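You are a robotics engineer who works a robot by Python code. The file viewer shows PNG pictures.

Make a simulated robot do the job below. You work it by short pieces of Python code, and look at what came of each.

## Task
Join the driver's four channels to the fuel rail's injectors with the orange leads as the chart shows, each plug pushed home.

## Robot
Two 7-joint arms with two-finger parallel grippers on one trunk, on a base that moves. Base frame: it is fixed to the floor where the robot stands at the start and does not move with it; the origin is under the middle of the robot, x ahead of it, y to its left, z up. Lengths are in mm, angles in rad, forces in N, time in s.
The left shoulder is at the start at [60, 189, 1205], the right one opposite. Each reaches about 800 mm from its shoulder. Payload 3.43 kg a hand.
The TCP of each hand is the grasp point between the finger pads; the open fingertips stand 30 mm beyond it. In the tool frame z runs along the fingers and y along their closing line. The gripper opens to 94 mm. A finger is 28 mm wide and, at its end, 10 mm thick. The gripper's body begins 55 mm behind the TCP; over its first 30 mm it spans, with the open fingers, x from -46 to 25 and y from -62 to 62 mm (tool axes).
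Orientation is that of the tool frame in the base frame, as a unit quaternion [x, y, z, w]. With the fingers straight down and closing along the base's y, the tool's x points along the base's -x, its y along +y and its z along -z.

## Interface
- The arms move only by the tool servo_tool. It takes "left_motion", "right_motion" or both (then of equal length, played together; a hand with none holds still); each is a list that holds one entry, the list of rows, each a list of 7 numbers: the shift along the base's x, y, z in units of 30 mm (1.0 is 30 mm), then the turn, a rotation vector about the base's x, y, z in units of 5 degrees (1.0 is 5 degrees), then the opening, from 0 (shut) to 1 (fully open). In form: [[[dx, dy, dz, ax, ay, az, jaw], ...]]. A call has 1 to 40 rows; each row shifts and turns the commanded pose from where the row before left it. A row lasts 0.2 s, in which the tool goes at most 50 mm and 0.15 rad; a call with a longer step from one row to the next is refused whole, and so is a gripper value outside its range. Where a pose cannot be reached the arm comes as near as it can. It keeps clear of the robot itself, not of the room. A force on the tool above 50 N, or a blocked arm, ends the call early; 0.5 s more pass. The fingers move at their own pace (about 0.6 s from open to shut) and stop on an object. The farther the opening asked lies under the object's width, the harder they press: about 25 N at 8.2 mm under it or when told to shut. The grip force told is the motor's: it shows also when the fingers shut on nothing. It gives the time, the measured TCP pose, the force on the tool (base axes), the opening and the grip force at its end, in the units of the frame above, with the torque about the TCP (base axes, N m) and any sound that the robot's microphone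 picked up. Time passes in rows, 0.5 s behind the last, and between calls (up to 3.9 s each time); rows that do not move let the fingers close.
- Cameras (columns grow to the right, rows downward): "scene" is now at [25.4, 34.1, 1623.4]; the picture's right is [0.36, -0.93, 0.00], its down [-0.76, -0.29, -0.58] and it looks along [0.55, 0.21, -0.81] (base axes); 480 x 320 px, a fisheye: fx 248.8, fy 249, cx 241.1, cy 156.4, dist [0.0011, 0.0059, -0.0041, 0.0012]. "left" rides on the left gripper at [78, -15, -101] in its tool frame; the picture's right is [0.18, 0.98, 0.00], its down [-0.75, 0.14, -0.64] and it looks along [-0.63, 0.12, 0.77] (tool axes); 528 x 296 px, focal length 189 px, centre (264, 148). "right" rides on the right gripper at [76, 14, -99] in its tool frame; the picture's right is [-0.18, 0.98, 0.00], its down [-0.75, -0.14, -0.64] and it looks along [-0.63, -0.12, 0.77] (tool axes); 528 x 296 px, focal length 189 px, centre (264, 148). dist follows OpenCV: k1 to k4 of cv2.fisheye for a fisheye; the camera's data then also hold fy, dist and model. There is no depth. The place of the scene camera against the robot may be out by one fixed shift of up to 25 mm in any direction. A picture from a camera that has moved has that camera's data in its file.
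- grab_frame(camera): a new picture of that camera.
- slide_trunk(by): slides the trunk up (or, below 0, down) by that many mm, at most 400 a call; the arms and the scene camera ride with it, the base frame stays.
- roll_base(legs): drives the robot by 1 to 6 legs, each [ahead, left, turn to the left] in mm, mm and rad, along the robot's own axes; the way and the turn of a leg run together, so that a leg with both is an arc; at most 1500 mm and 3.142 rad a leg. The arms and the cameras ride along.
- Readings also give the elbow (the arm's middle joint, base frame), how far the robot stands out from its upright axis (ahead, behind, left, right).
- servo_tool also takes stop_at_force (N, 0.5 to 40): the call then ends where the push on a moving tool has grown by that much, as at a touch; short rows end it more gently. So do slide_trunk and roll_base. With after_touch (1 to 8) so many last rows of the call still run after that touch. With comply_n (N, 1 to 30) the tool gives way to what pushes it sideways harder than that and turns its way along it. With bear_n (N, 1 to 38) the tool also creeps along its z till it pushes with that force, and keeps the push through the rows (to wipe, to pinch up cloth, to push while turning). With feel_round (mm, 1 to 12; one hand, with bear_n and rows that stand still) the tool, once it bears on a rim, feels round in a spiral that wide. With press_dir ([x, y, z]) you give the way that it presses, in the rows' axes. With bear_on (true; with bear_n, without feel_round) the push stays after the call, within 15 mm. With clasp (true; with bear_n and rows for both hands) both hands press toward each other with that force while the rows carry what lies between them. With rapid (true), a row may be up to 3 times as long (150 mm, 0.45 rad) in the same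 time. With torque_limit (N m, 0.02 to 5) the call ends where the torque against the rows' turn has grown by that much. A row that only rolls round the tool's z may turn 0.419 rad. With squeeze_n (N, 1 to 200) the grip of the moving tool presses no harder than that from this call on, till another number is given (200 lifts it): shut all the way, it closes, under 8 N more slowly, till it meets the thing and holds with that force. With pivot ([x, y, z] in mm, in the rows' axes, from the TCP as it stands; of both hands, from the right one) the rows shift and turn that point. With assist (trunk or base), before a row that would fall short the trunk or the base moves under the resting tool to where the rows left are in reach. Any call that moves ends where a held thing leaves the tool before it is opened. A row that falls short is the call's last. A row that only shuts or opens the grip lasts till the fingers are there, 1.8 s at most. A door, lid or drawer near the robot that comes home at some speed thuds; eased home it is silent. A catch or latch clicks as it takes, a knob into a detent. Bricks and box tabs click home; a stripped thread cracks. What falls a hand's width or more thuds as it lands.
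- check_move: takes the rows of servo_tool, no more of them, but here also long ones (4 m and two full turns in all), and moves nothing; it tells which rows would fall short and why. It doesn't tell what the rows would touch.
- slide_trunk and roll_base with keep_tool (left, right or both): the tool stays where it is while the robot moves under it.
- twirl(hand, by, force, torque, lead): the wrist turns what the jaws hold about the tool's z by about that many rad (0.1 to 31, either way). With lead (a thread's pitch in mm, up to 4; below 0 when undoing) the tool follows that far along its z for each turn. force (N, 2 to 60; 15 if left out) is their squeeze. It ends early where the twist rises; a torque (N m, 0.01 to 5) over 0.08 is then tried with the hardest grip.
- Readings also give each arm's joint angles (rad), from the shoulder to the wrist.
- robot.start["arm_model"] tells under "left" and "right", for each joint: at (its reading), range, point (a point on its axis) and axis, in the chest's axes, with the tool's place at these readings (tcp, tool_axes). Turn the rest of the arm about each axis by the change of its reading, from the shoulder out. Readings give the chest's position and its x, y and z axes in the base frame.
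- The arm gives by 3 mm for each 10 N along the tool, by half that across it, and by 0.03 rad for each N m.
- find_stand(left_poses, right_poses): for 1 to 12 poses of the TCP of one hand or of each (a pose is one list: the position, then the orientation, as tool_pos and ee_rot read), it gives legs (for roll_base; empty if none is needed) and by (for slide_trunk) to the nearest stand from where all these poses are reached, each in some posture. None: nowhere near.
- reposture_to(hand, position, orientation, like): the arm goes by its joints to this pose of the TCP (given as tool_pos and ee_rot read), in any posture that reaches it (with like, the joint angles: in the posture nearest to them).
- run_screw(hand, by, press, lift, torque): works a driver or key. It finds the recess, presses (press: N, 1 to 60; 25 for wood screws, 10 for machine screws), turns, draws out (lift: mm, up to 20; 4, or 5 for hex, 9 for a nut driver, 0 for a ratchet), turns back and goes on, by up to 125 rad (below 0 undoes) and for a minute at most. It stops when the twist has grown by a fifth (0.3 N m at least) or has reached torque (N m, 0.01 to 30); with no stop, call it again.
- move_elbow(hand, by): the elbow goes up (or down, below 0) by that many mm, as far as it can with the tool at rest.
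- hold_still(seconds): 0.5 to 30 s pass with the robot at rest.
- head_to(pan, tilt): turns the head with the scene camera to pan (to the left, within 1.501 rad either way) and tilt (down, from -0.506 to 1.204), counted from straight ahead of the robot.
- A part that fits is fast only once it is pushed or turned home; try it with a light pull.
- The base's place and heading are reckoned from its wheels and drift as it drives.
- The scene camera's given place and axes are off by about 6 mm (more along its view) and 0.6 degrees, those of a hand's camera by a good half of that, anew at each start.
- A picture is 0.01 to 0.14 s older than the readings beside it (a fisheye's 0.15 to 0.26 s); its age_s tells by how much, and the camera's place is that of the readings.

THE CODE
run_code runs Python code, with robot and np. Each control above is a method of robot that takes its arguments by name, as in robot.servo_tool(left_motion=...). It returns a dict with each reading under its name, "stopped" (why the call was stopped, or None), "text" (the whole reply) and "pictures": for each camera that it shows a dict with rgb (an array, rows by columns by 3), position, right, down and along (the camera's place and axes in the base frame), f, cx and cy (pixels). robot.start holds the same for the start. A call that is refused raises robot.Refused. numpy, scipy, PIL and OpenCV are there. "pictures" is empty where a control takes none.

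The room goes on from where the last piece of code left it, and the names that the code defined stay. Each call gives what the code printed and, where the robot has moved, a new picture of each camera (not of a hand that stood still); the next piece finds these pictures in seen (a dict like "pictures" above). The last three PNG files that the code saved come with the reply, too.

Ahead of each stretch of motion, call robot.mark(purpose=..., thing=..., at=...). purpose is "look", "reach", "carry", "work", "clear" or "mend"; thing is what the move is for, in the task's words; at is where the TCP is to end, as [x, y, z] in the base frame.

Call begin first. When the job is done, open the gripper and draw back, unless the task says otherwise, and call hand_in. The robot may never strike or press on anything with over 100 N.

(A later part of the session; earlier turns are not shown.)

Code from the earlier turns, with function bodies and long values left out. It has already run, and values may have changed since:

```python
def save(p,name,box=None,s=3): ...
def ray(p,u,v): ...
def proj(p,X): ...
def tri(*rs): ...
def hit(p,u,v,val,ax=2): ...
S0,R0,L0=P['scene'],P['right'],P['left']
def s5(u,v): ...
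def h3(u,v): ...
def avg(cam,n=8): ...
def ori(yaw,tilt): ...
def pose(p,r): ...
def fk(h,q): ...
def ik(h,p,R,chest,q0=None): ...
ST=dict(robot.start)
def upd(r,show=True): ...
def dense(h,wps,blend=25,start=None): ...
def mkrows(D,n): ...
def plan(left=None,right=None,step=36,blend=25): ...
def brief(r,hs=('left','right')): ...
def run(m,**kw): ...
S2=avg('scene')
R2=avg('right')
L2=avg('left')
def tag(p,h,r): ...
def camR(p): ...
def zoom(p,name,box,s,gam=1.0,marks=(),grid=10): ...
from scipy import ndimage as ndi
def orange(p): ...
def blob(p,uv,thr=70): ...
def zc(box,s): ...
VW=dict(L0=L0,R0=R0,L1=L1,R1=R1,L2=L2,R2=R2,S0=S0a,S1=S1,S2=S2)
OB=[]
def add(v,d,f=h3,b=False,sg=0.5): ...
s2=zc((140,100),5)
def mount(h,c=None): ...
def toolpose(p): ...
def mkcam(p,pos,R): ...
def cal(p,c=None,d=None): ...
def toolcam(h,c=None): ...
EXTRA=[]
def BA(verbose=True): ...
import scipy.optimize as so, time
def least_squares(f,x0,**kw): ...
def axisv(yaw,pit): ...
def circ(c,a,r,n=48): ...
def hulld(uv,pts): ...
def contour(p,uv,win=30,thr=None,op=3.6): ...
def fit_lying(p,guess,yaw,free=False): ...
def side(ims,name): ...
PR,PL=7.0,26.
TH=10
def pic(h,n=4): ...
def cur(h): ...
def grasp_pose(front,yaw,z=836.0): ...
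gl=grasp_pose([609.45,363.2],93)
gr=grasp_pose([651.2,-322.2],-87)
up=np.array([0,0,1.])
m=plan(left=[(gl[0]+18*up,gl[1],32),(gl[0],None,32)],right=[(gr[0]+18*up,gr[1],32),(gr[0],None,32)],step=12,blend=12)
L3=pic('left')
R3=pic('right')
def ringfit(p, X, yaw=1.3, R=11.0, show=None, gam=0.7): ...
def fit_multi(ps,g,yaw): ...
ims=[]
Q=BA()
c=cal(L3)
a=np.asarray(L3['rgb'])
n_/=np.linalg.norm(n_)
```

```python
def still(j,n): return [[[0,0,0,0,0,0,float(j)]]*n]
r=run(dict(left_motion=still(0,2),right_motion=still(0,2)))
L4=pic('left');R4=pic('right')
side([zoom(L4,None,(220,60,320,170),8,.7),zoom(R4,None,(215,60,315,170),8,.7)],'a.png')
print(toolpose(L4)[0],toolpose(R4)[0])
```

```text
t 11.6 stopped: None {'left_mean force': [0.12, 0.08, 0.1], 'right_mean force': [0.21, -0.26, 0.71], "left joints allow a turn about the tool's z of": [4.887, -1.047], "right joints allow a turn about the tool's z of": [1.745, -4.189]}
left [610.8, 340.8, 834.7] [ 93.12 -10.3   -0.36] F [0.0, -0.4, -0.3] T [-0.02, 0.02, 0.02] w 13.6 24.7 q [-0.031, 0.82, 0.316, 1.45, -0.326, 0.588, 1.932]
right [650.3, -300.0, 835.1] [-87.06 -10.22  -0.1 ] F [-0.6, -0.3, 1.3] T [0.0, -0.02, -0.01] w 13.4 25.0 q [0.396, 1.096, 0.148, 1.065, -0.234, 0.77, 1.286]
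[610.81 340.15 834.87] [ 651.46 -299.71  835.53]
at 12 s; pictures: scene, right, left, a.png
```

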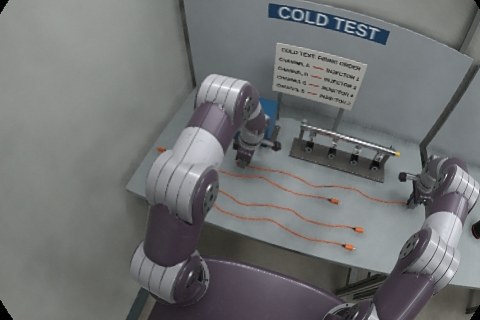

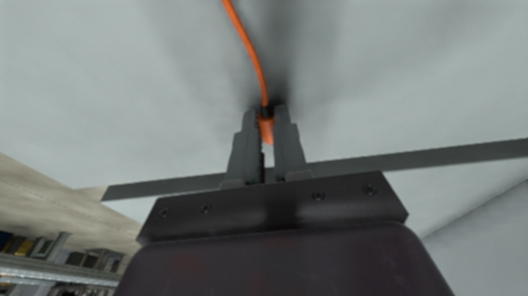

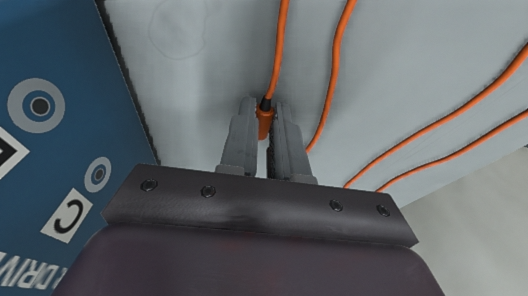

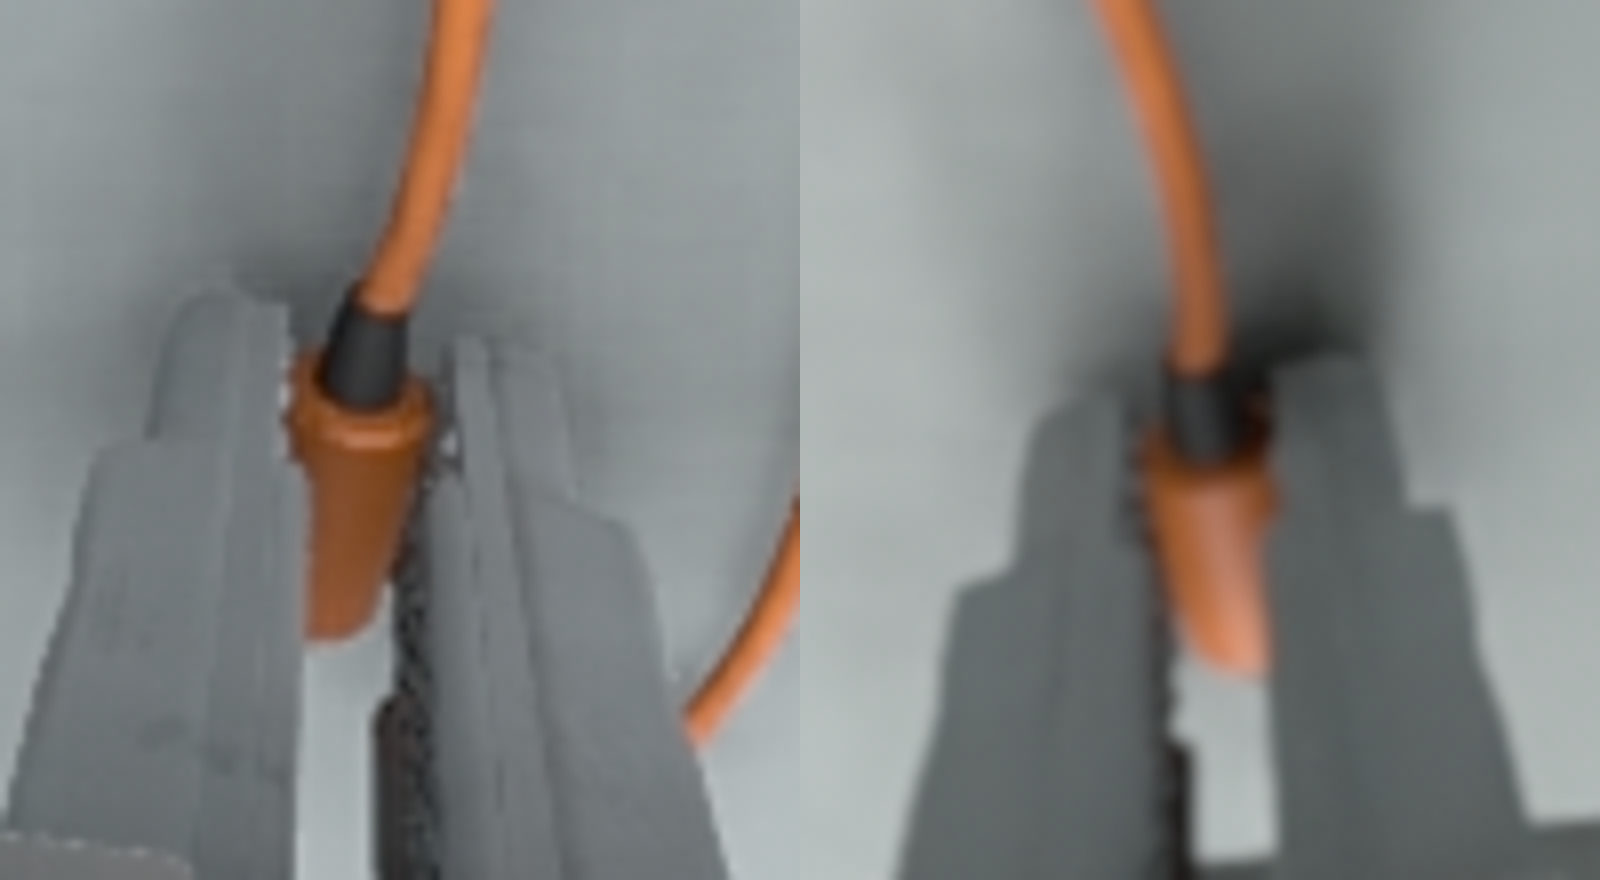

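```python
print('rail end',tri(ray(cal(L0),*h3(112,645)),ray(cal(S2),*s2(1288,268))))
def ins_pose(S,yaw,stand,dz,fw=23): return np.array(S)-axisv(yaw,0)*(fw+stand)+dz*up,ori(yaw,TH)
pl,_=cur('left');pr,_=cur('right')
tl=ins_pose(Q['XC'],1.1,26,25.5);tr_=ins_pose(Q['Xi4'],1.2,30,26.3)
m=plan(left=[(pl+[0,-3,35],ori(88,TH),0),([632,366,888],ori(10,TH),0),(tl[0],tl[1],0)],
       right=[(pr+[-3,12,35],ori(-84,TH),0),([635,-135,888],ori(-8,TH),0),(tr_[0],tr_[1],0)],step=32)
print(robot.check_move(**m)['text'])
robot.mark(purpose='carry',thing='orange lead to channel C and injector 4',at=tl[0].tolist())
r=run(m)
L5=pic('left');R5=pic('right')
save(L5,'b.png');save(R5,'c.png')
side([zoom(L5,None,(220,80,320,190),8,.7),zoom(R5,None,(215,80,315,190),8,.7)],'a.png')
```

```text
rail end (array([ 751.51, -177.58,  935.28]), [1.4, 1.4])
every row is in reach
t 16.5 stopped: None {"left joints allow a turn about the tool's z of": [2.793, -3.142], "right joints allow a turn about the tool's z of": [3.142, -2.793]}
left [657.0, 371.2, 887.7] [ 1.24 -9.87  0.24] F [0.1, 0.0, 0.0] T [0.01, -0.02, -0.01] w 13.6 24.8 q [0.112, 0.768, 0.22, 1.468, 0.023, 0.515, -0.108]
right [662.3, -118.3, 886.5] [ 0.81 -9.98 -0.07] F [0.0, -0.5, -0.6] T [0.02, -0.02, 0.02] w 13.4 24.9 q [0.127, 0.77, 0.25, 1.412, 0.047, 0.536, -0.183]
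at 17 s; pictures: scene, right, left, b.png, c.png, a.png
```

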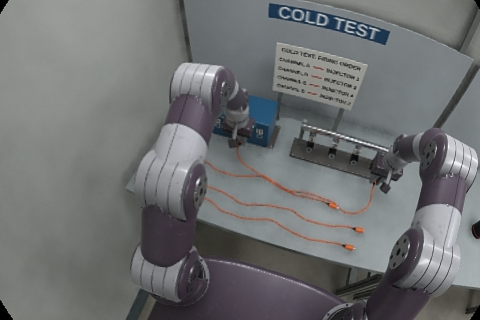

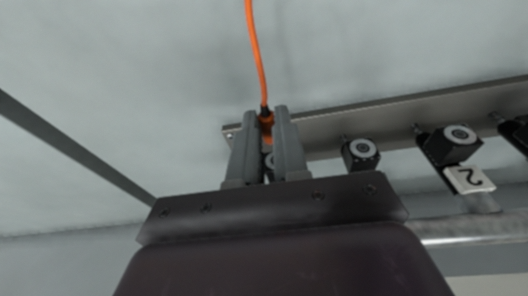

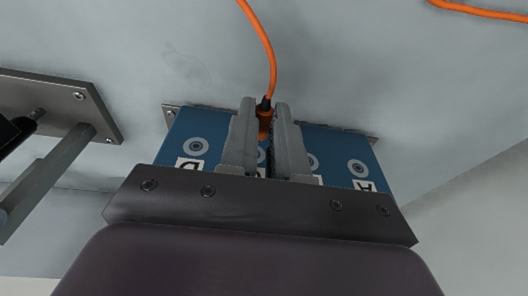

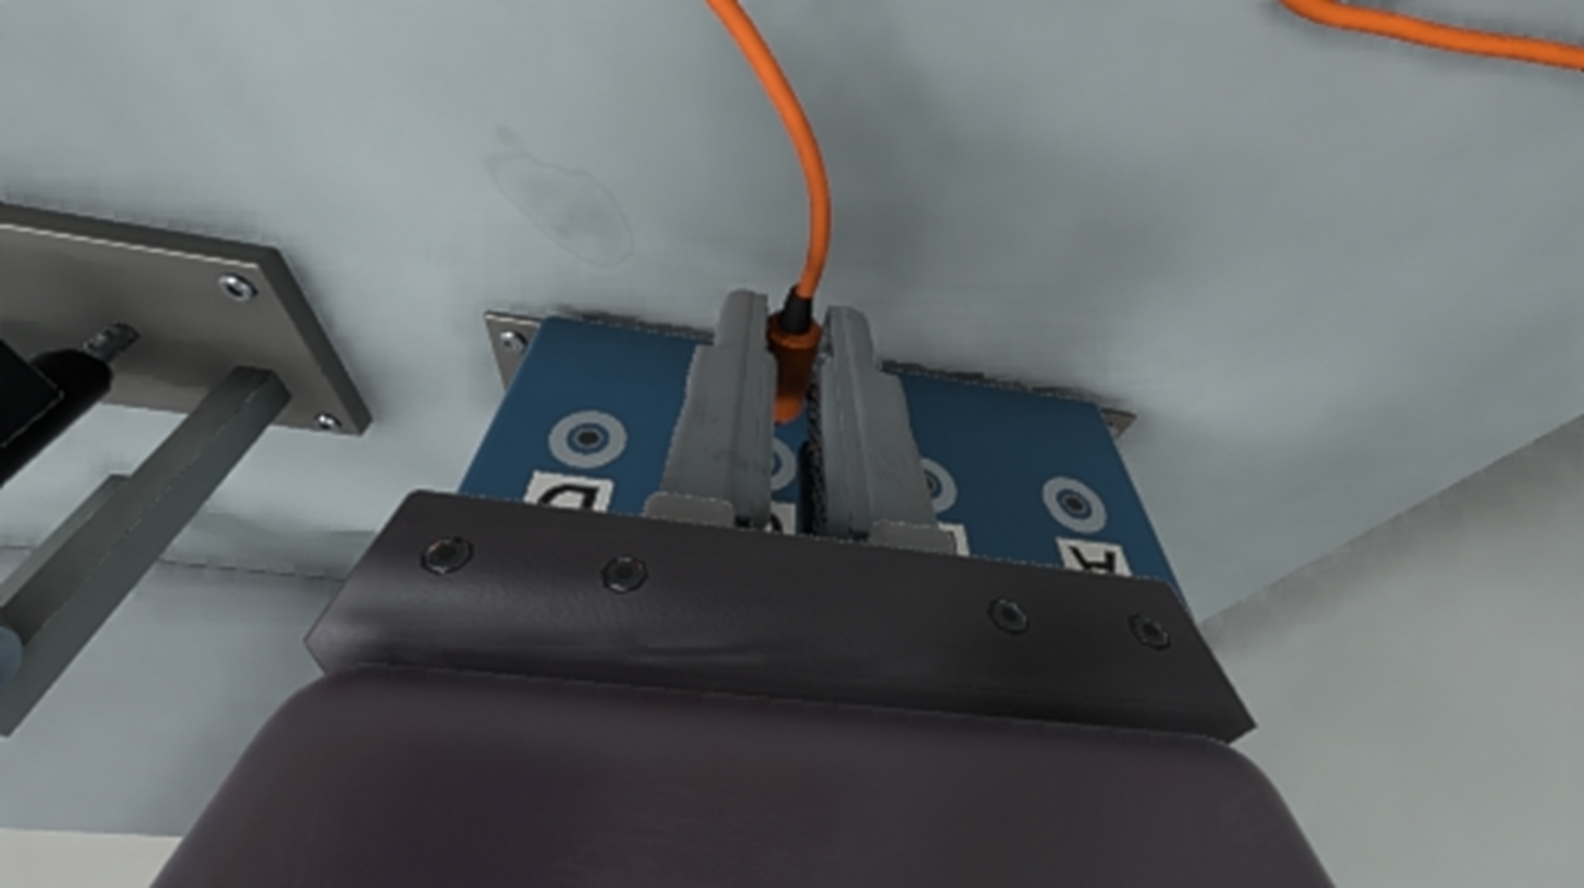

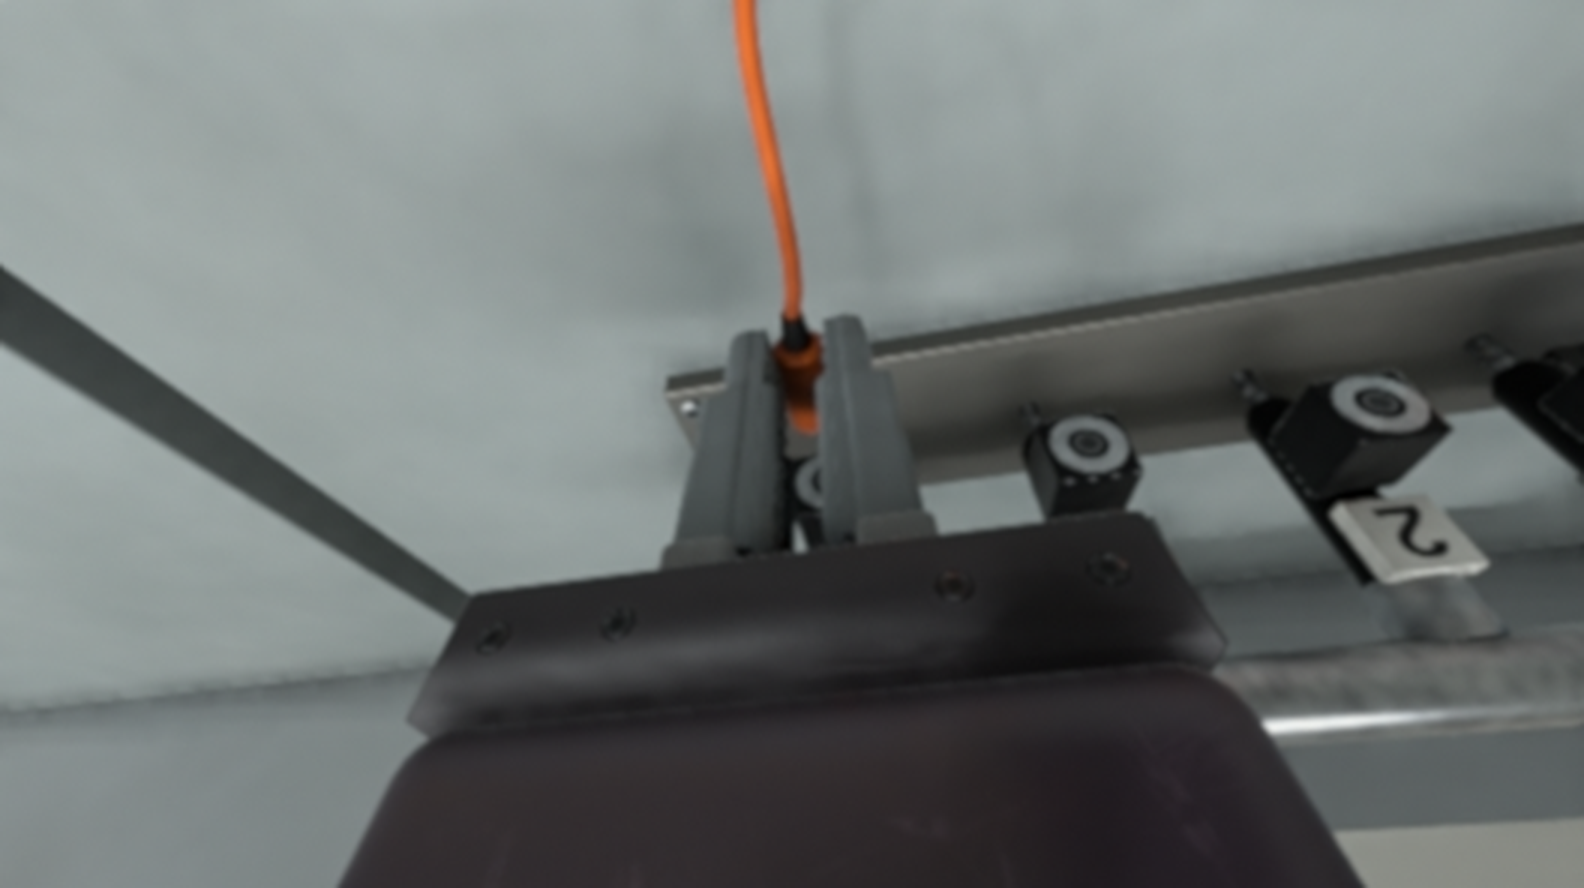

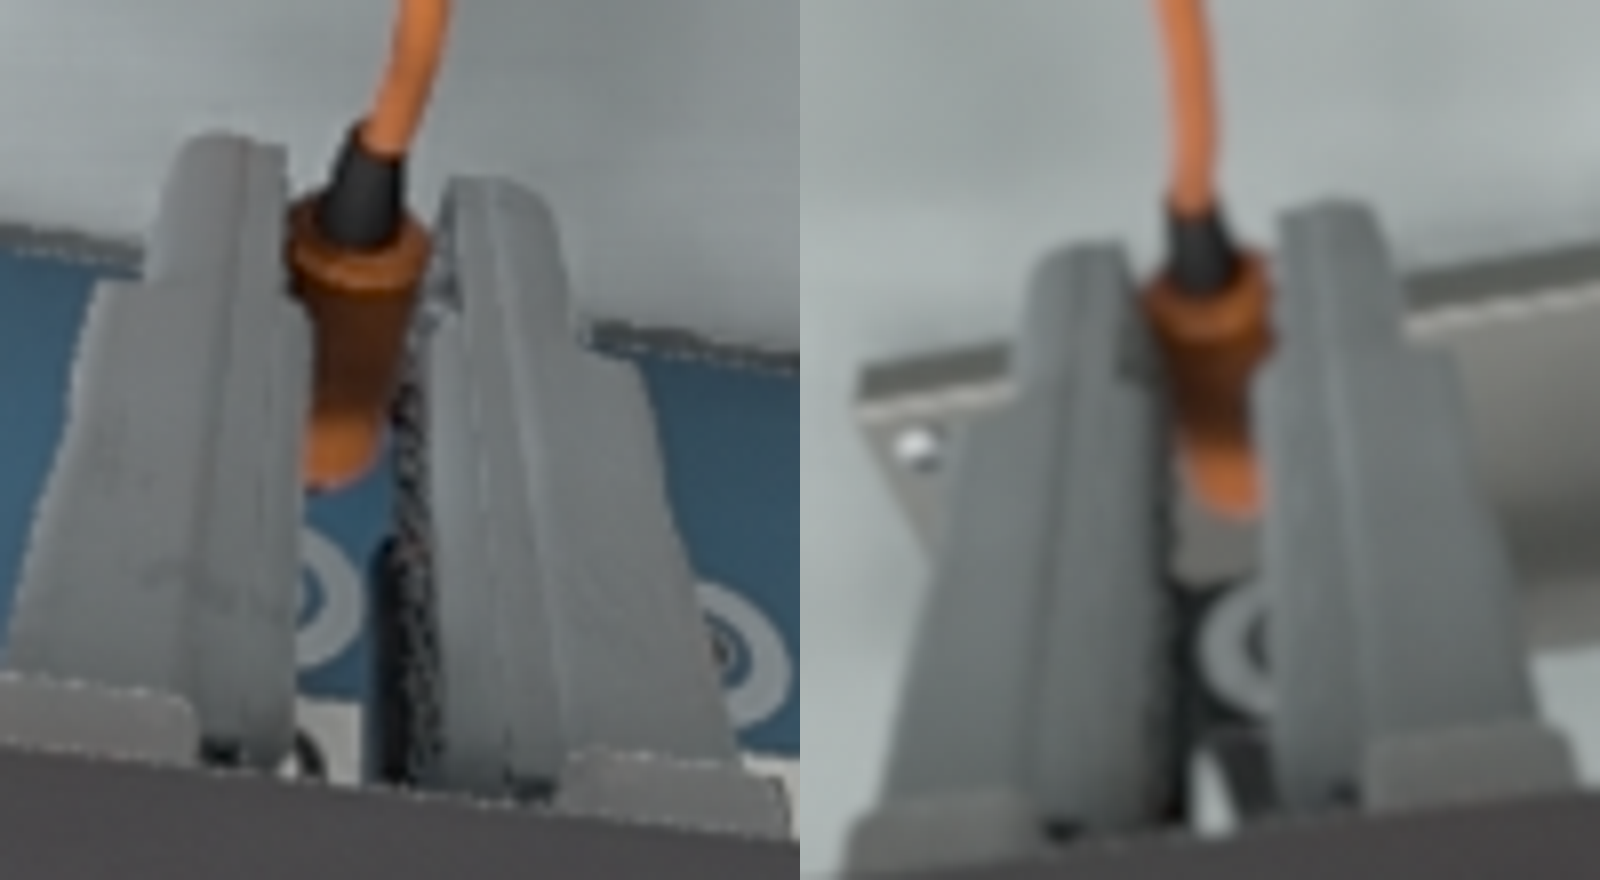

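```python
VW.update(L5=L5,R5=R5);ims=[];RAD=[]
def addring(v,n,sg=.3):
    o=ringfit(VW[v],Q['X'+n],show=ims);print(v,n,o[1],round(o[2],2),round(o[3],2));OB.append((v,n,o[0],sg))
    RAD.append((v,n,o[2]/np.linalg.norm(o[1]-cal(VW[v])['position'])))
for v,n in(('L5','D'),('L5','A'),('R5','i3'),('R5','i2')): addring(v,n)
side(ims,'a.png')
add('L5',dict(sc1=(237,288),sc2=(511,341)));add('R1',dict(sc1=(906,525),sc2=(996,517)))
EXTRA[:]=[lambda q:[(k*np.linalg.norm(q['X'+n]-cal(VW[v],q[VW[v]['h']],q['d'+v])['position'])-11.05)/.12 for v,n,k in RAD]]
Q=BA()
ims=[]
for v,n in(('L5','C'),('R5','i4')):
    p=VW[v];c=cal(p,None,Q['d'+v]);print(Q['d'+v],p['T'][0]);t,R=p['T'];t=t+Q['d'+v][:3]
    a=R.apply([-np.cos(np.radians(TH)),0,np.sin(np.radians(TH))]);F=t+23*a-(25.5 if v[0]=='L' else 26.3)*up
    mm=proj(c,np.vstack([circ(Q['X'+n],axisv(1.2,0),11),circ(F,a,7),circ(F-26*a,a,7)]))
    ims.append(zoom(p,None,(235,95,295,180),12,.7,mm))
side(ims,'b.png')
```

```text
L5 D [707.48 318.32 862.52] 11.11 0.72
L5 A [704.31 478.85 862.82] 11.11 0.69
R5 i3 [716.16 -33.87 860.39] 11.45 0.66
R5 i2 [714.05  49.86 860.82] 11.37 0.74
left [-1.42  1.64  0.9  -0.18 -0.26  0.2 ] [0.58 0.27 1.19 0.06 0.1  0.08]
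right [ 7.8  -0.92 -5.93  0.03 -0.04  0.42] [0.59 0.3  1.22 0.07 0.1  0.09]
scene [ 6.98  0.79 11.39  0.8  -0.32  0.19] [4.88 4.88 3.59 0.37 0.29 0.13]
base [-0.29 -1.39 -0.78] [1.09 1.37 1.85]
zp [810.01] [1.53]
s1 [ 23.22  39.93 -62.82] [1.06 0.64 1.17]
s2 [ 22.99  21.94 -62.66] [1.08 0.37 1.18]
c1 [ 22.77  47.41 -54.45] [1.14 0.82 1.26]
c2 [ 22.81  47.51 -73.04] [1.13 0.8  1.17]
f [13.16  0.8  30.22] [0.78 0.32 0.93]
XA [704.86 478.61 861.76] [0.69 0.96 1.29]
XB [705.8  424.95 861.75] [0.59 0.71 1.28]
XC [706.73 371.28 861.74] [0.54 0.52 1.28]
XD [707.65 317.61 861.72] [0.56 0.47 1.28]
Xi1 [712.06 133.09 861.39] [1.06 1.12 1.4 ]
Xi2 [713.7   49.48 861.39] [0.91 0.79 1.4 ]
Xi3 [715.34 -34.13 861.39] [1.   0.61 1.4 ]
Xi4 [ 716.98 -117.74  861.39] [1.28 0.72 1.4 ]
Xp1 [426.78 583.51 810.01] [1.24 1.07 1.55]
Xp1r [428.7  -78.54 810.01] [1.01 1.06 1.55]
Xp2 [469.15 558.91 810.  ] [0.96 1.03 1.54]
Xp2r [ 495.91 -103.38  810.02] [1.11 1.11 1.55]
Xp3 [561.17 661.39 810.01] [1.55 1.32 1.56]
Xp3r [573.28  -0.54 810.02] [1.34 1.1  1.55]
Xp4 [610.53 350.24 810.01] [0.91 1.02 1.54]
Xp4r [ 650.37 -311.87  809.99] [1.03 1.44 1.55]
Xsc1 [717.24 187.06 810.93] [1.53 1.41 2.  ]
Xsc2 [729.75 271.94 801.91] [2.11 1.02 2.49]
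[-0.21 -0.32 -0.56 -0.    0.02 -0.02] [657.1  371.07 887.81]
[ 0.13  0.27 -0.    0.   -0.    0.  ] [ 662.58 -118.95  886.67]
at 17 s; pictures: a.png, b.png
```

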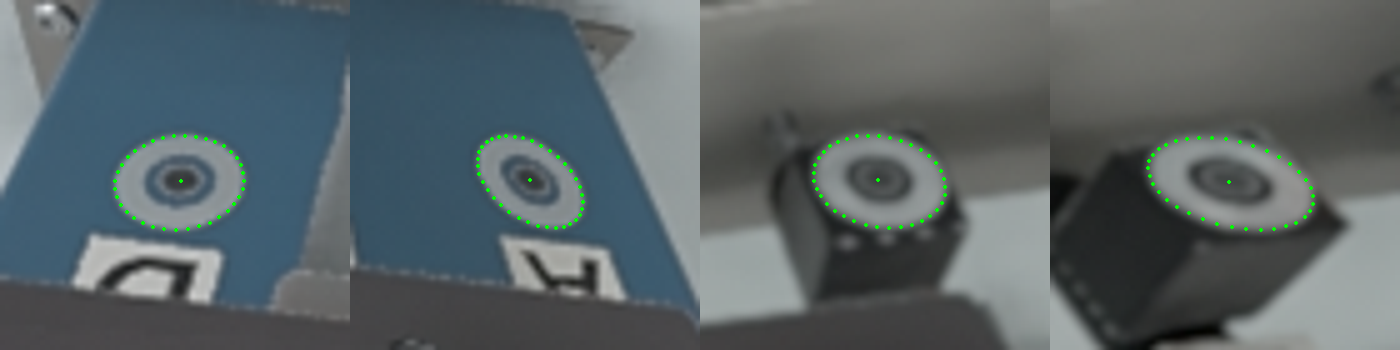

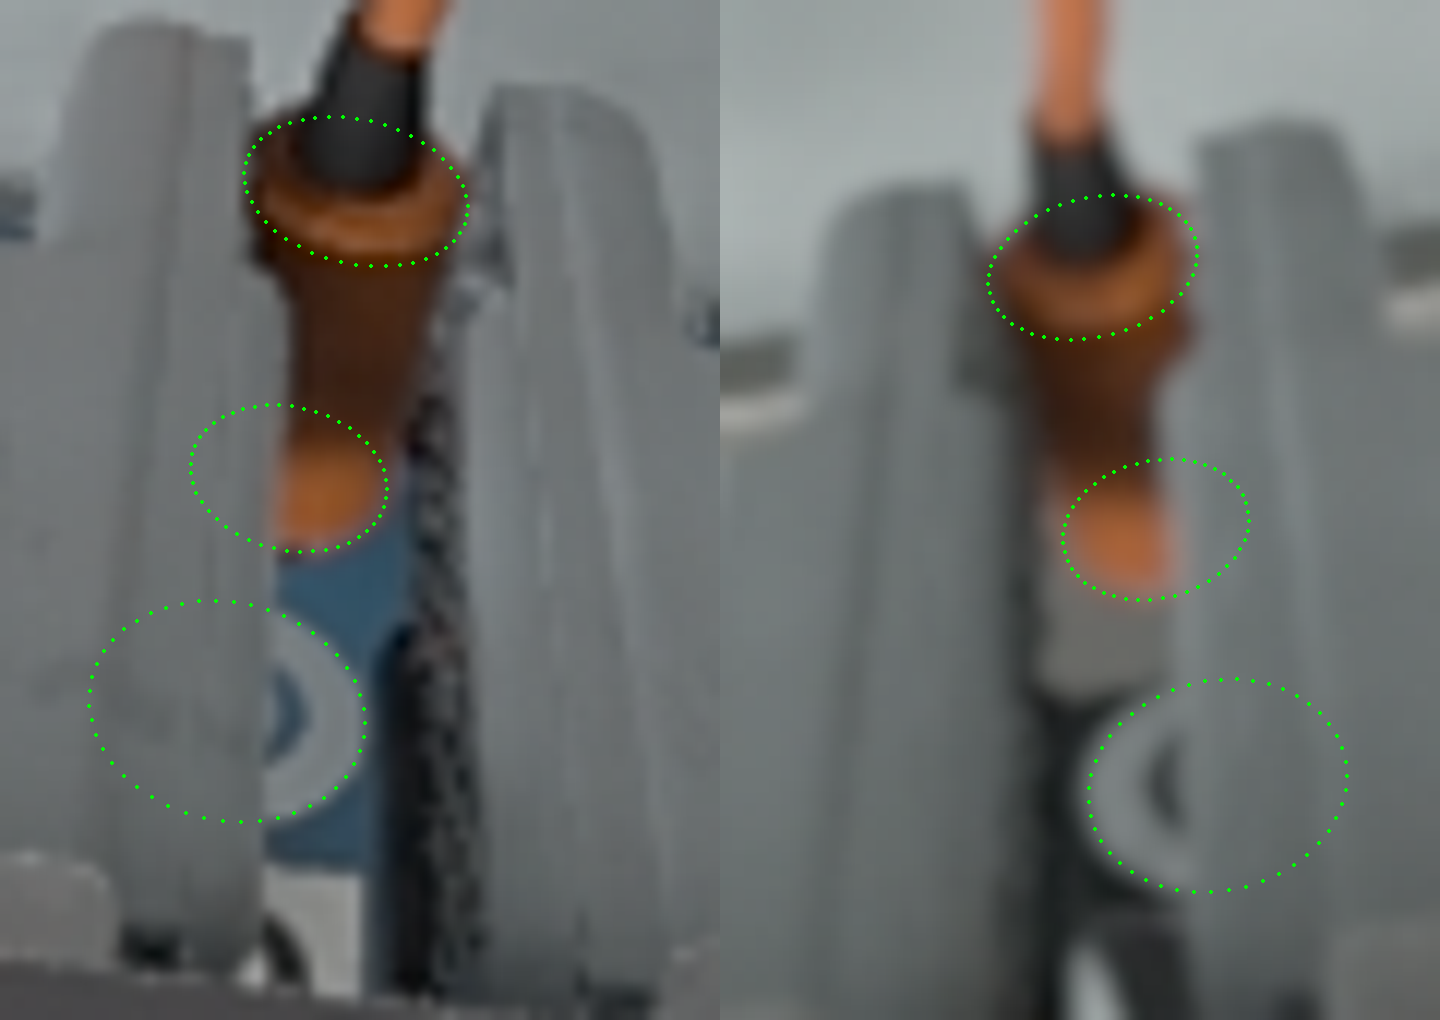

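```python
def lin(d,n,j): return [[float(x) for x in np.r_[np.array(d)/30/n,0,0,0,j]]]*n
A_=axisv(1.1,0)
t0=L5['T'][0]+Q['dL5'][:3]
seatL=Q['XC']-23*A_;seatL[2]=834.8+52.7
rows=lin(seatL-12*A_-t0,4,0)+lin(12*A_,12,0)
robot.mark(purpose='work',thing='plug into channel C',at=seatL.tolist())
r=run(dict(left_motion=[rows]),stop_at_force=4)
print(seatL,cur('left')[0])
L6=pic('left');zoom(L6,'a.png',(200,80,340,190),9,.7)
```

```text
t 19.3 stopped: stopped in row 12 (left hand): the force on the tool changed by as much as was asked; the commanded pose now lies on the row's line, as far along as the tool got {"left joints allow a turn about the tool's z of": [2.793, -3.142], 'stopped in row 12 (left hand)': "the force on the tool changed by as much as was asked; the commanded pose now lies on the row's line, as far along as the tool got"}
left [675.0, 372.1, 887.7] [ 1.35 -9.99  0.34] F [-1.2, -0.5, 1.7] T [0.0, -0.01, 0.0] w 13.6 25.0 q [0.106, 0.826, 0.188, 1.384, 0.019, 0.569, -0.098]
[683.73 370.84 887.5 ] [675.47 371.66 887.75]
at 19 s; pictures: scene, left, a.png
```

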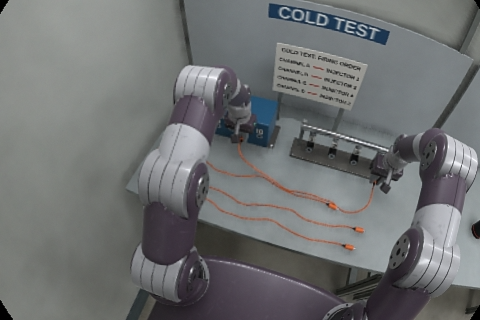

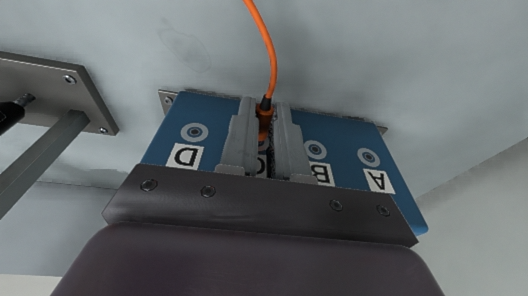

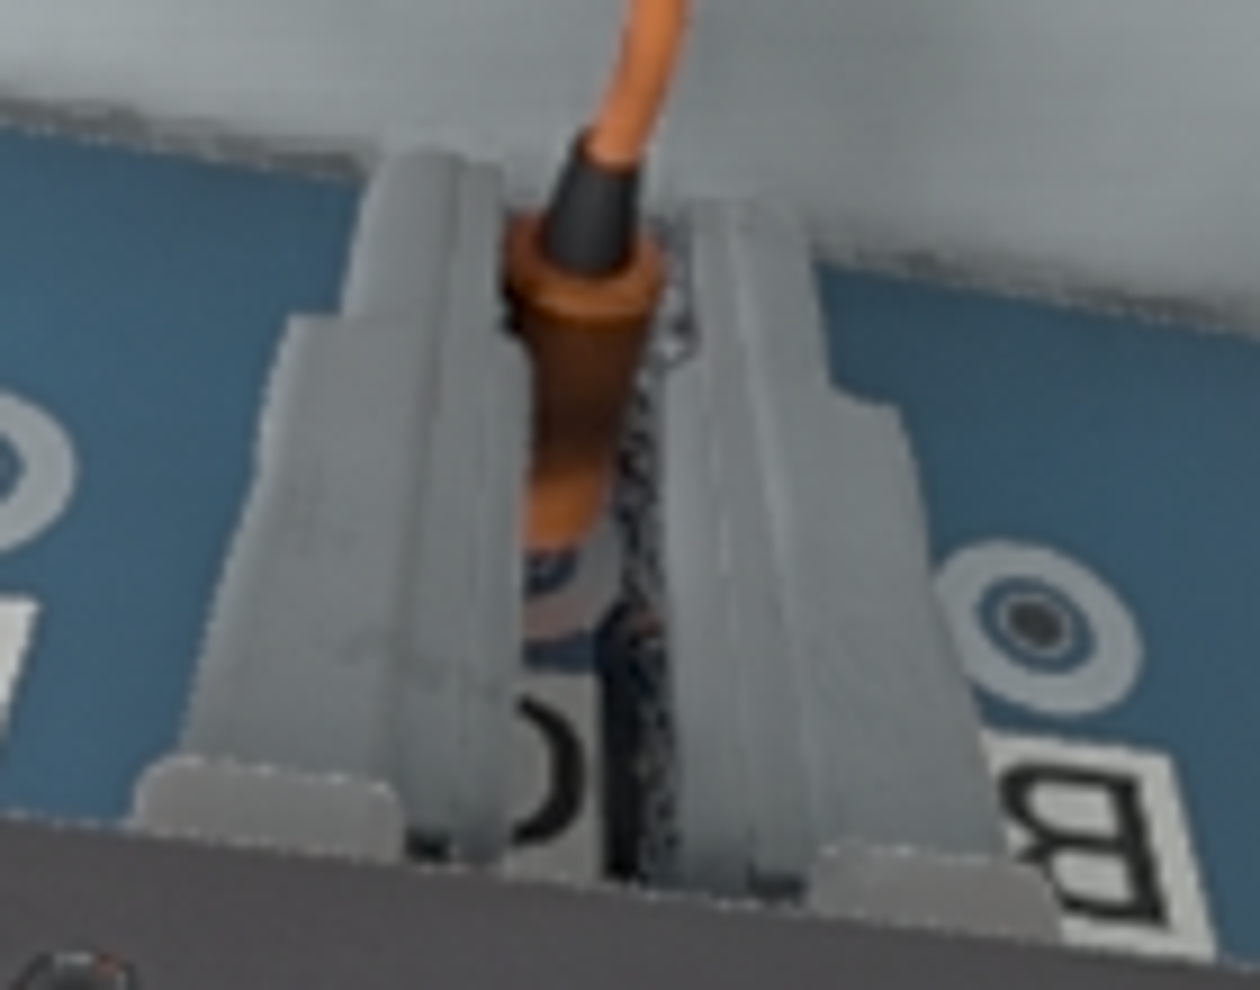

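```python
VW.update(L6=L6);ims=[]
for n in 'DBA': addring('L6',n)
Q=BA(False)
print([Q['X'+n] for n in 'ABCD'],Q['zp'],L6['T'][0]+Q['dL6'][:3],L3['T'][0]+Q['dL3'][:3])
def overlay(p,S,dz,d=None,fw=23):
    c=cal(p,None,d);t,R=p['T']
    if d is not None: t=t+d[:3]
    a=R.apply([-np.cos(np.radians(TH)),0,np.sin(np.radians(TH))]);F=t+fw*a-dz*up
    print('nose - socket',F-S)
    mm=proj(c,np.vstack([circ(S,A_,11),circ(S,A_,3,16),circ(F,a,7),circ(F-26*a,a,7)]))
    return zoom(p,None,(235,95,295,170),11,.7,mm)
side([overlay(L5,Q['XC'],25.5,Q['dL5']),overlay(L6,Q['XC'],25.5,Q['dL6'])],'a.png')
```

```text
L6 D [707.63 318.84 862.32] 11.07 0.72
L6 B [705.78 425.88 862.26] 10.85 0.53
L6 A [704.86 478.97 862.35] 11.03 0.68
[array([705.26, 479.28, 861.57]), array([706.19, 425.51, 861.56]), array([707.12, 371.73, 861.55]), array([708.05, 317.94, 861.54])] [810.1] [675.24 371.11 887.64] [610.84 340.72 835.17]
nose - socket [-27.13  -0.13   0.17]
nose - socket [-8.88 -0.08  0.57]
at 19 s; pictures: a.png
```

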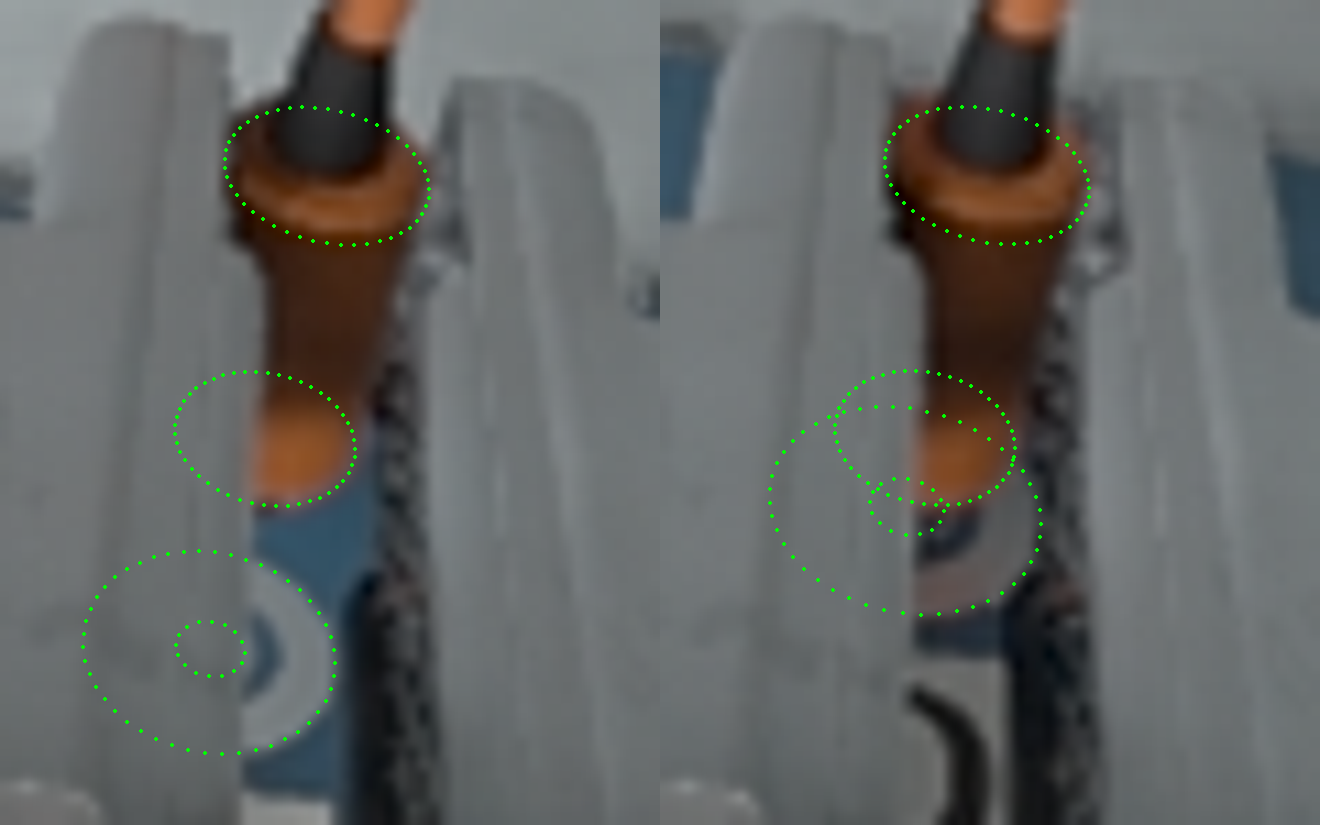

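```python
r=run(dict(left_motion=still(0,3)),bear_n=16,feel_round=3,press_dir=A_.tolist())
print(r['text']);print(cur('left')[0])
L7=pic('left');cal(L7);side([overlay(L7,Q['XC'],25.5),zoom(L7,None,(235,95,295,170),11,.7)],'a.png')
```

```text
t 23.3 stopped: stopped in row 3 (left hand): it sank and bears again, or is held from two sides; the commanded pose is now the measured one {'left_mean force': [-8.1, -0.49, 2.3], 'right_mean force': [0.07, -0.2, -0.08], "left joints allow a turn about the tool's z of": [2.793, -3.142], 'the left tool went since the first touch': [9.4, 0.7, 2.4], 'heard': 'snap', 'stopped in row 3 (left hand)': 'it sank and bears again, or is held from two sides; the commanded pose is now the measured one'}
left [686.9, 371.5, 890.6] [ 1.18 -4.35 -0.96] F [-4.4, 1.1, 2.6] T [0.02, -0.01, 0.02] w 13.6 25.1 q [0.11, 0.935, 0.12, 1.232, 0.031, 0.78, -0.112]
t: 23.3
left_tool_pos: [686.9, 371.5, 890.6]
left_ee_rot: [-0.01, 0.999, -0.008, 0.038]
left_contact_force: [-4.4, 1.1, 2.6]
left_mean force: [-8.1, -0.49, 2.3]
left_wrist_torque: [0.02, -0.01, 0.02]
left_grip_width: 13.6
left_finger_force: 25.1
left_joint angles: [0.11, 0.935, 0.12, 1.232, 0.031, 0.78, -0.112]
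left_elbow: [441.6, 348.3, 1246.5]
right_tool_pos: [662.6, -119.6, 886.6]
right_ee_rot: [-0.007, 0.996, 0.0, 0.087]
right_contact_force: [0.3, 0.9, -0.5]
right_mean force: [0.07, -0.2, -0.08]
right_wrist_torque: [0.01, 0.01, -0.01]
right_grip_width: 13.4
right_finger_force: 24.6
right_joint angles: [0.129, 0.771, 0.25, 1.408, 0.047, 0.538, -0.185]
right_elbow: [425.8, -93.9, 1272.8]
left joints allow a turn about the tool's z of: [2.793, -3.142]
the left tool went since the first touch: [9.4, 0.7, 2.4]
trunk travel left (down, up): [-677.0, 313.0]
robot x, y, heading: [102.2, 127.1, 0.002]
stands out: [626.0, 251.0, 292.0, 297.0]
chest position: [102.9, 129.5, 1105.5]
chest axes: [[1.0, -0.0015, -0.0016], [0.0015, 1.0, 0.0001], [0.0016, -0.0001, 1.0]]
head pan, tilt: [0.365, 0.946]
heard: snap
stopped in row 3 (left hand): it sank and bears again, or is held from two sides; the commanded pose is now the measured one
[687.21 371.06 890.62]
nose - socket [ 2.97 -0.26  1.29]
at 23 s; pictures: scene, left, a.png
```

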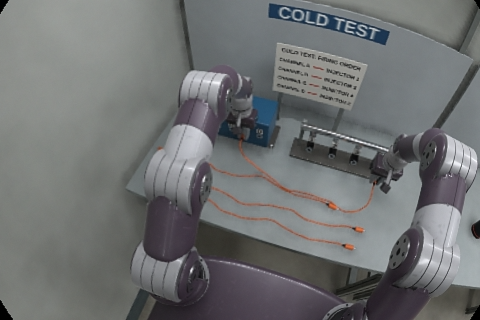

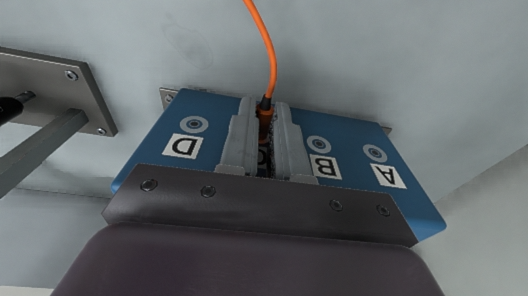

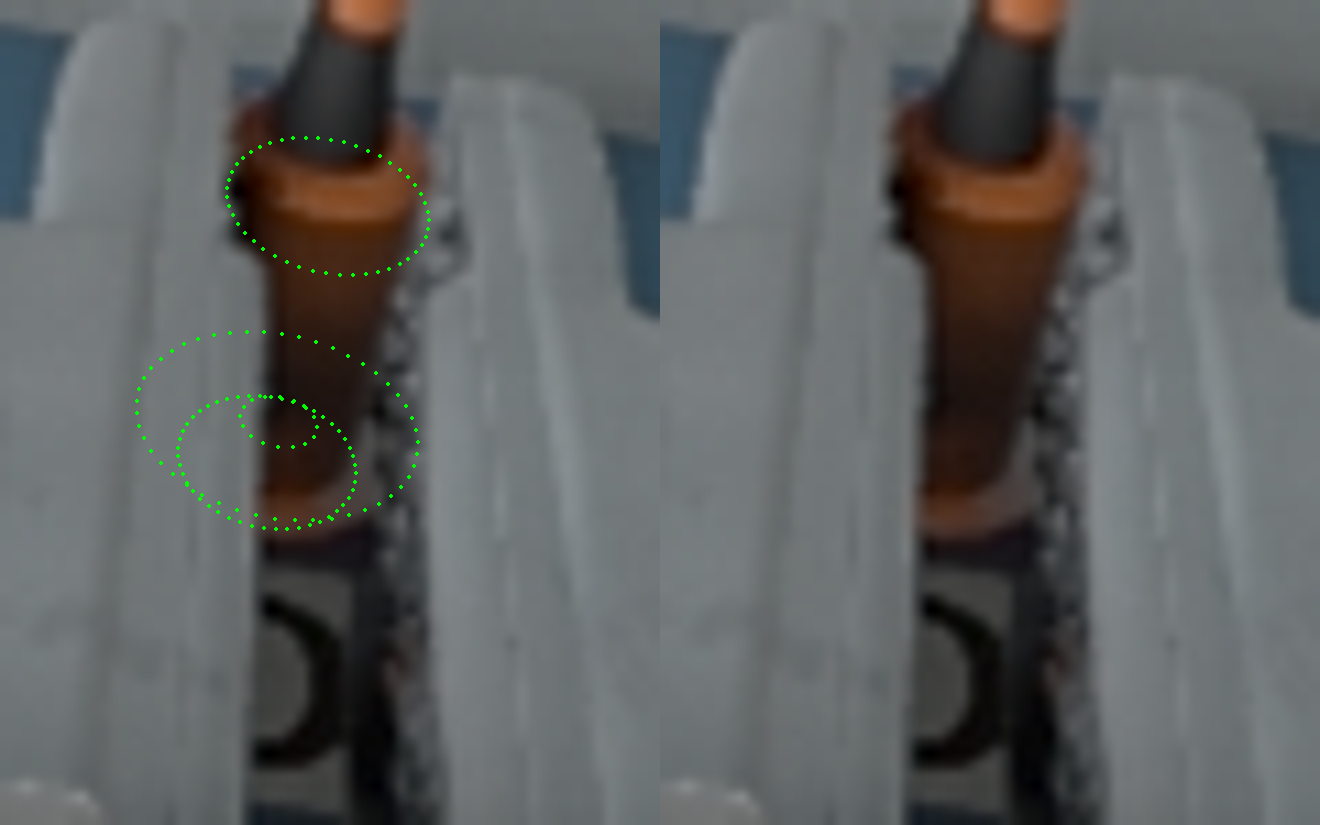

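```python
robot.mark(purpose='work',thing='light pull on the plug in channel C',at=[685.5,371,890.6])
r=run(dict(left_motion=[lin(-1.5*A_+.3*up,2,0)+still(0,3)[0]]))
print(cur('left')[0])
```

```text
t 24.4 stopped: None {'left_mean force': [0.25, -0.87, 0.2], 'right_mean force': [0.35, 0.63, -0.62], "left joints allow a turn about the tool's z of": [2.793, -3.142]}
left [686.8, 371.6, 890.6] [ 1.07 -4.46 -1.07] F [0.8, -2.0, 0.1] T [-0.06, -0.07, -0.03] w 13.6 25.0 q [0.112, 0.929, 0.124, 1.241, 0.035, 0.771, -0.117]
[686.96 371.71 890.52]
at 24 s; pictures: scene
```

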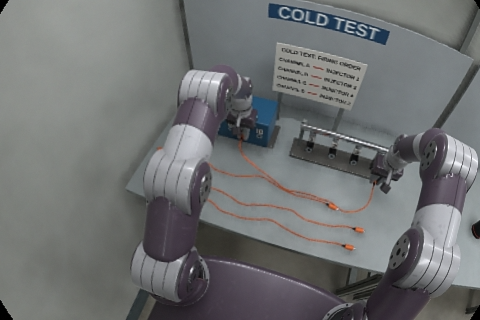

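```python
r=run(dict(left_motion=[lin(-1.0*A_,1,0)+still(0,3)[0]]))
print(cur('left')[0])
```

```text
t 25.3 stopped: None {'left_mean force': [2.93, -1.34, -0.14], 'right_mean force': [-0.14, 0.34, 0.02], "left joints allow a turn about the tool's z of": [2.793, -3.142]}
left [686.8, 371.6, 890.5] [ 1.08 -4.58 -1.08] F [3.0, -1.3, -0.1] T [-0.03, -0.1, -0.02] w 13.6 24.7 q [0.112, 0.923, 0.126, 1.246, 0.035, 0.764, -0.117]
[686.47 371.71 890.83]
at 25 s; pictures: scene
```

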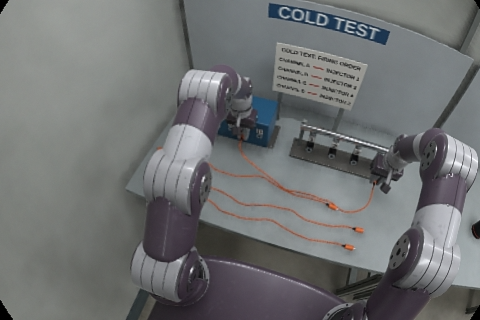

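```python
t0=R5['T'][0]+Q['dR5'][:3]
print(Q['Xi4'],t0,cur('right')[0])
seatR=Q['Xi4']-23*A_+[0,-.2,0];seatR[2]=835.5+53.1
rows=lin(seatR-12*A_-t0,4,0)+lin(17*A_,14,0)
robot.mark(purpose='work',thing='plug into injector 4',at=seatR.tolist())
r=run(dict(right_motion=[rows]),stop_at_force=13)
print(seatR,cur('right')[0])
R6=pic('right');cal(R6);side([overlay(R6,Q['Xi4'],26.3),zoom(R6,None,(235,95,295,170),11,.7)],'a.png')
```

```text
[ 717.04 -117.65  861.41] [ 662.73 -118.68  886.68] [ 663.26 -119.9   887.15]
t 28.9 stopped: stopped in row 16 (right hand): the force on the tool changed by as much as was asked; the commanded pose now lies on the row's line, as far along as the tool got {"right joints allow a turn about the tool's z of": [3.142, -2.793], 'heard': 'snap', 'stopped in row 16 (right hand)': "the force on the tool changed by as much as was asked; the commanded pose now lies on the row's line, as far along as the tool got"}
right [690.2, -118.4, 889.0] [ 1.22 -9.99  0.47] F [3.5, 2.4, -2.0] T [0.07, -0.08, 0.08] w 13.4 24.7 q [0.126, 0.86, 0.197, 1.283, 0.056, 0.627, -0.19]
[ 694.04 -118.29  888.6 ] [ 691.07 -118.51  888.57]
nose - socket [-2.97 -0.34  0.83]
at 29 s; pictures: scene, right, a.png
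```

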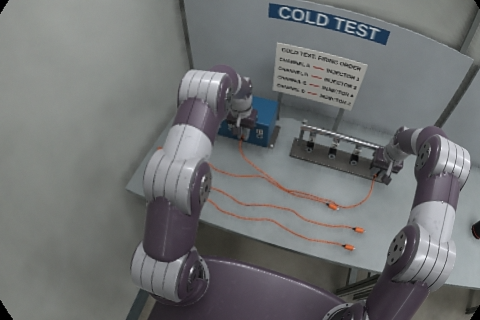

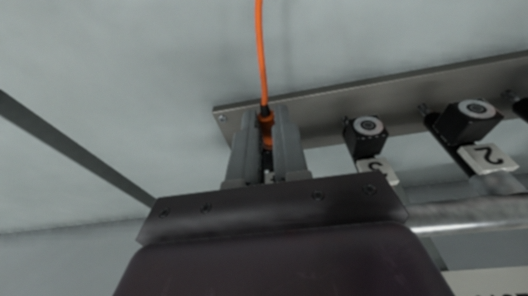

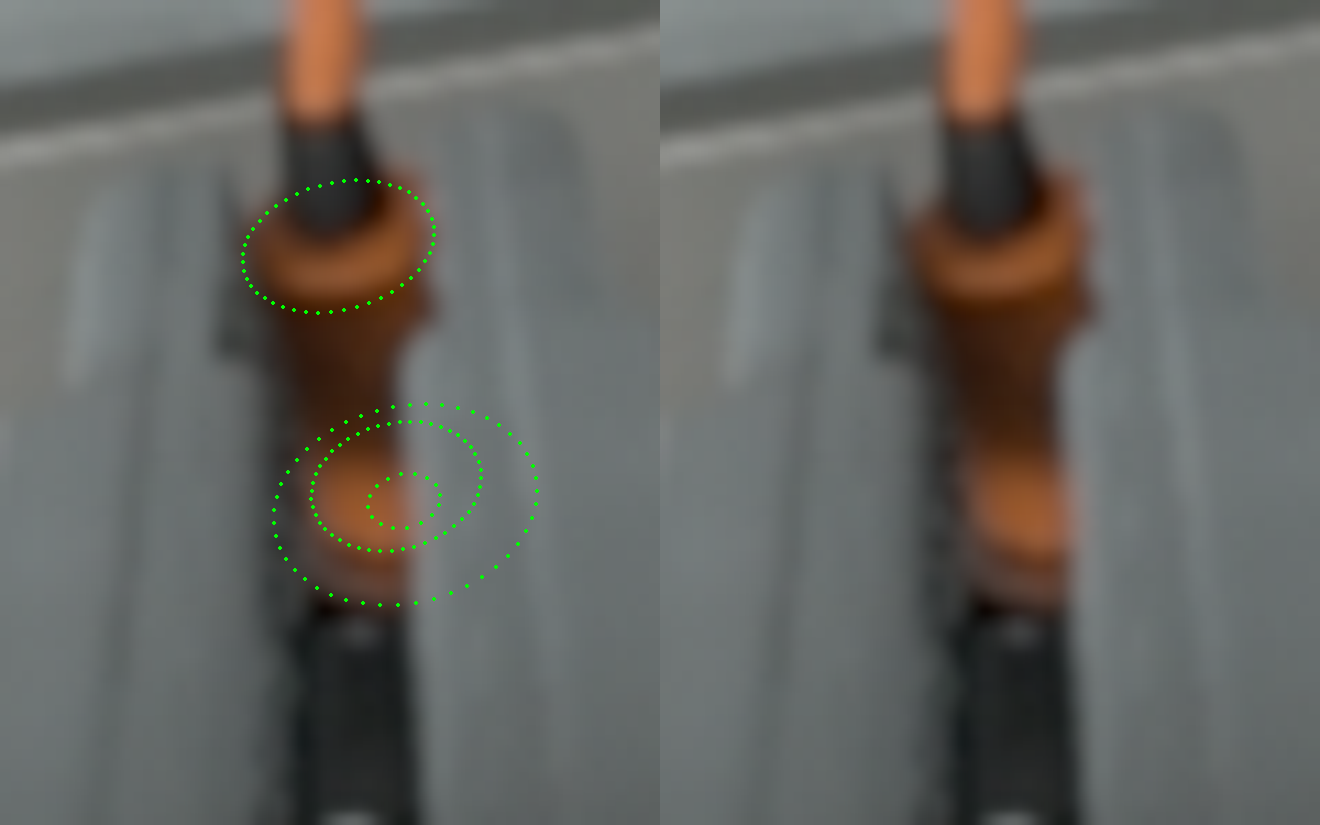

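```python
r=run(dict(right_motion=[lin(5.0*A_+[0,.4,-.5],4,0)+still(0,3)[0]]))
print(cur('right')[0])
R7=pic('right');cal(R7);side([zoom(R6,None,(235,95,295,170),9,.7),overlay(R7,Q['Xi4'],26.3),zoom(R7,None,(235,95,295,170),9,.7)],'a.png')
```

```text
t 30.4 stopped: None {'left_mean force': [1.71, 0.6, -1.14], 'right_mean force': [-8.69, 1.92, 1.89], "right joints allow a turn about the tool's z of": [3.142, -2.793]}
right [690.6, -118.0, 889.2] [ 0.92 -9.4   0.04] F [-9.6, 2.7, 2.3] T [0.05, 0.17, 0.06] w 13.4 24.4 q [0.12, 0.876, 0.19, 1.264, 0.04, 0.646, -0.168]
[ 690.77 -118.44  889.47]
nose - socket [-3.27 -0.42  1.54]
at 30 s; pictures: scene, a.png
```

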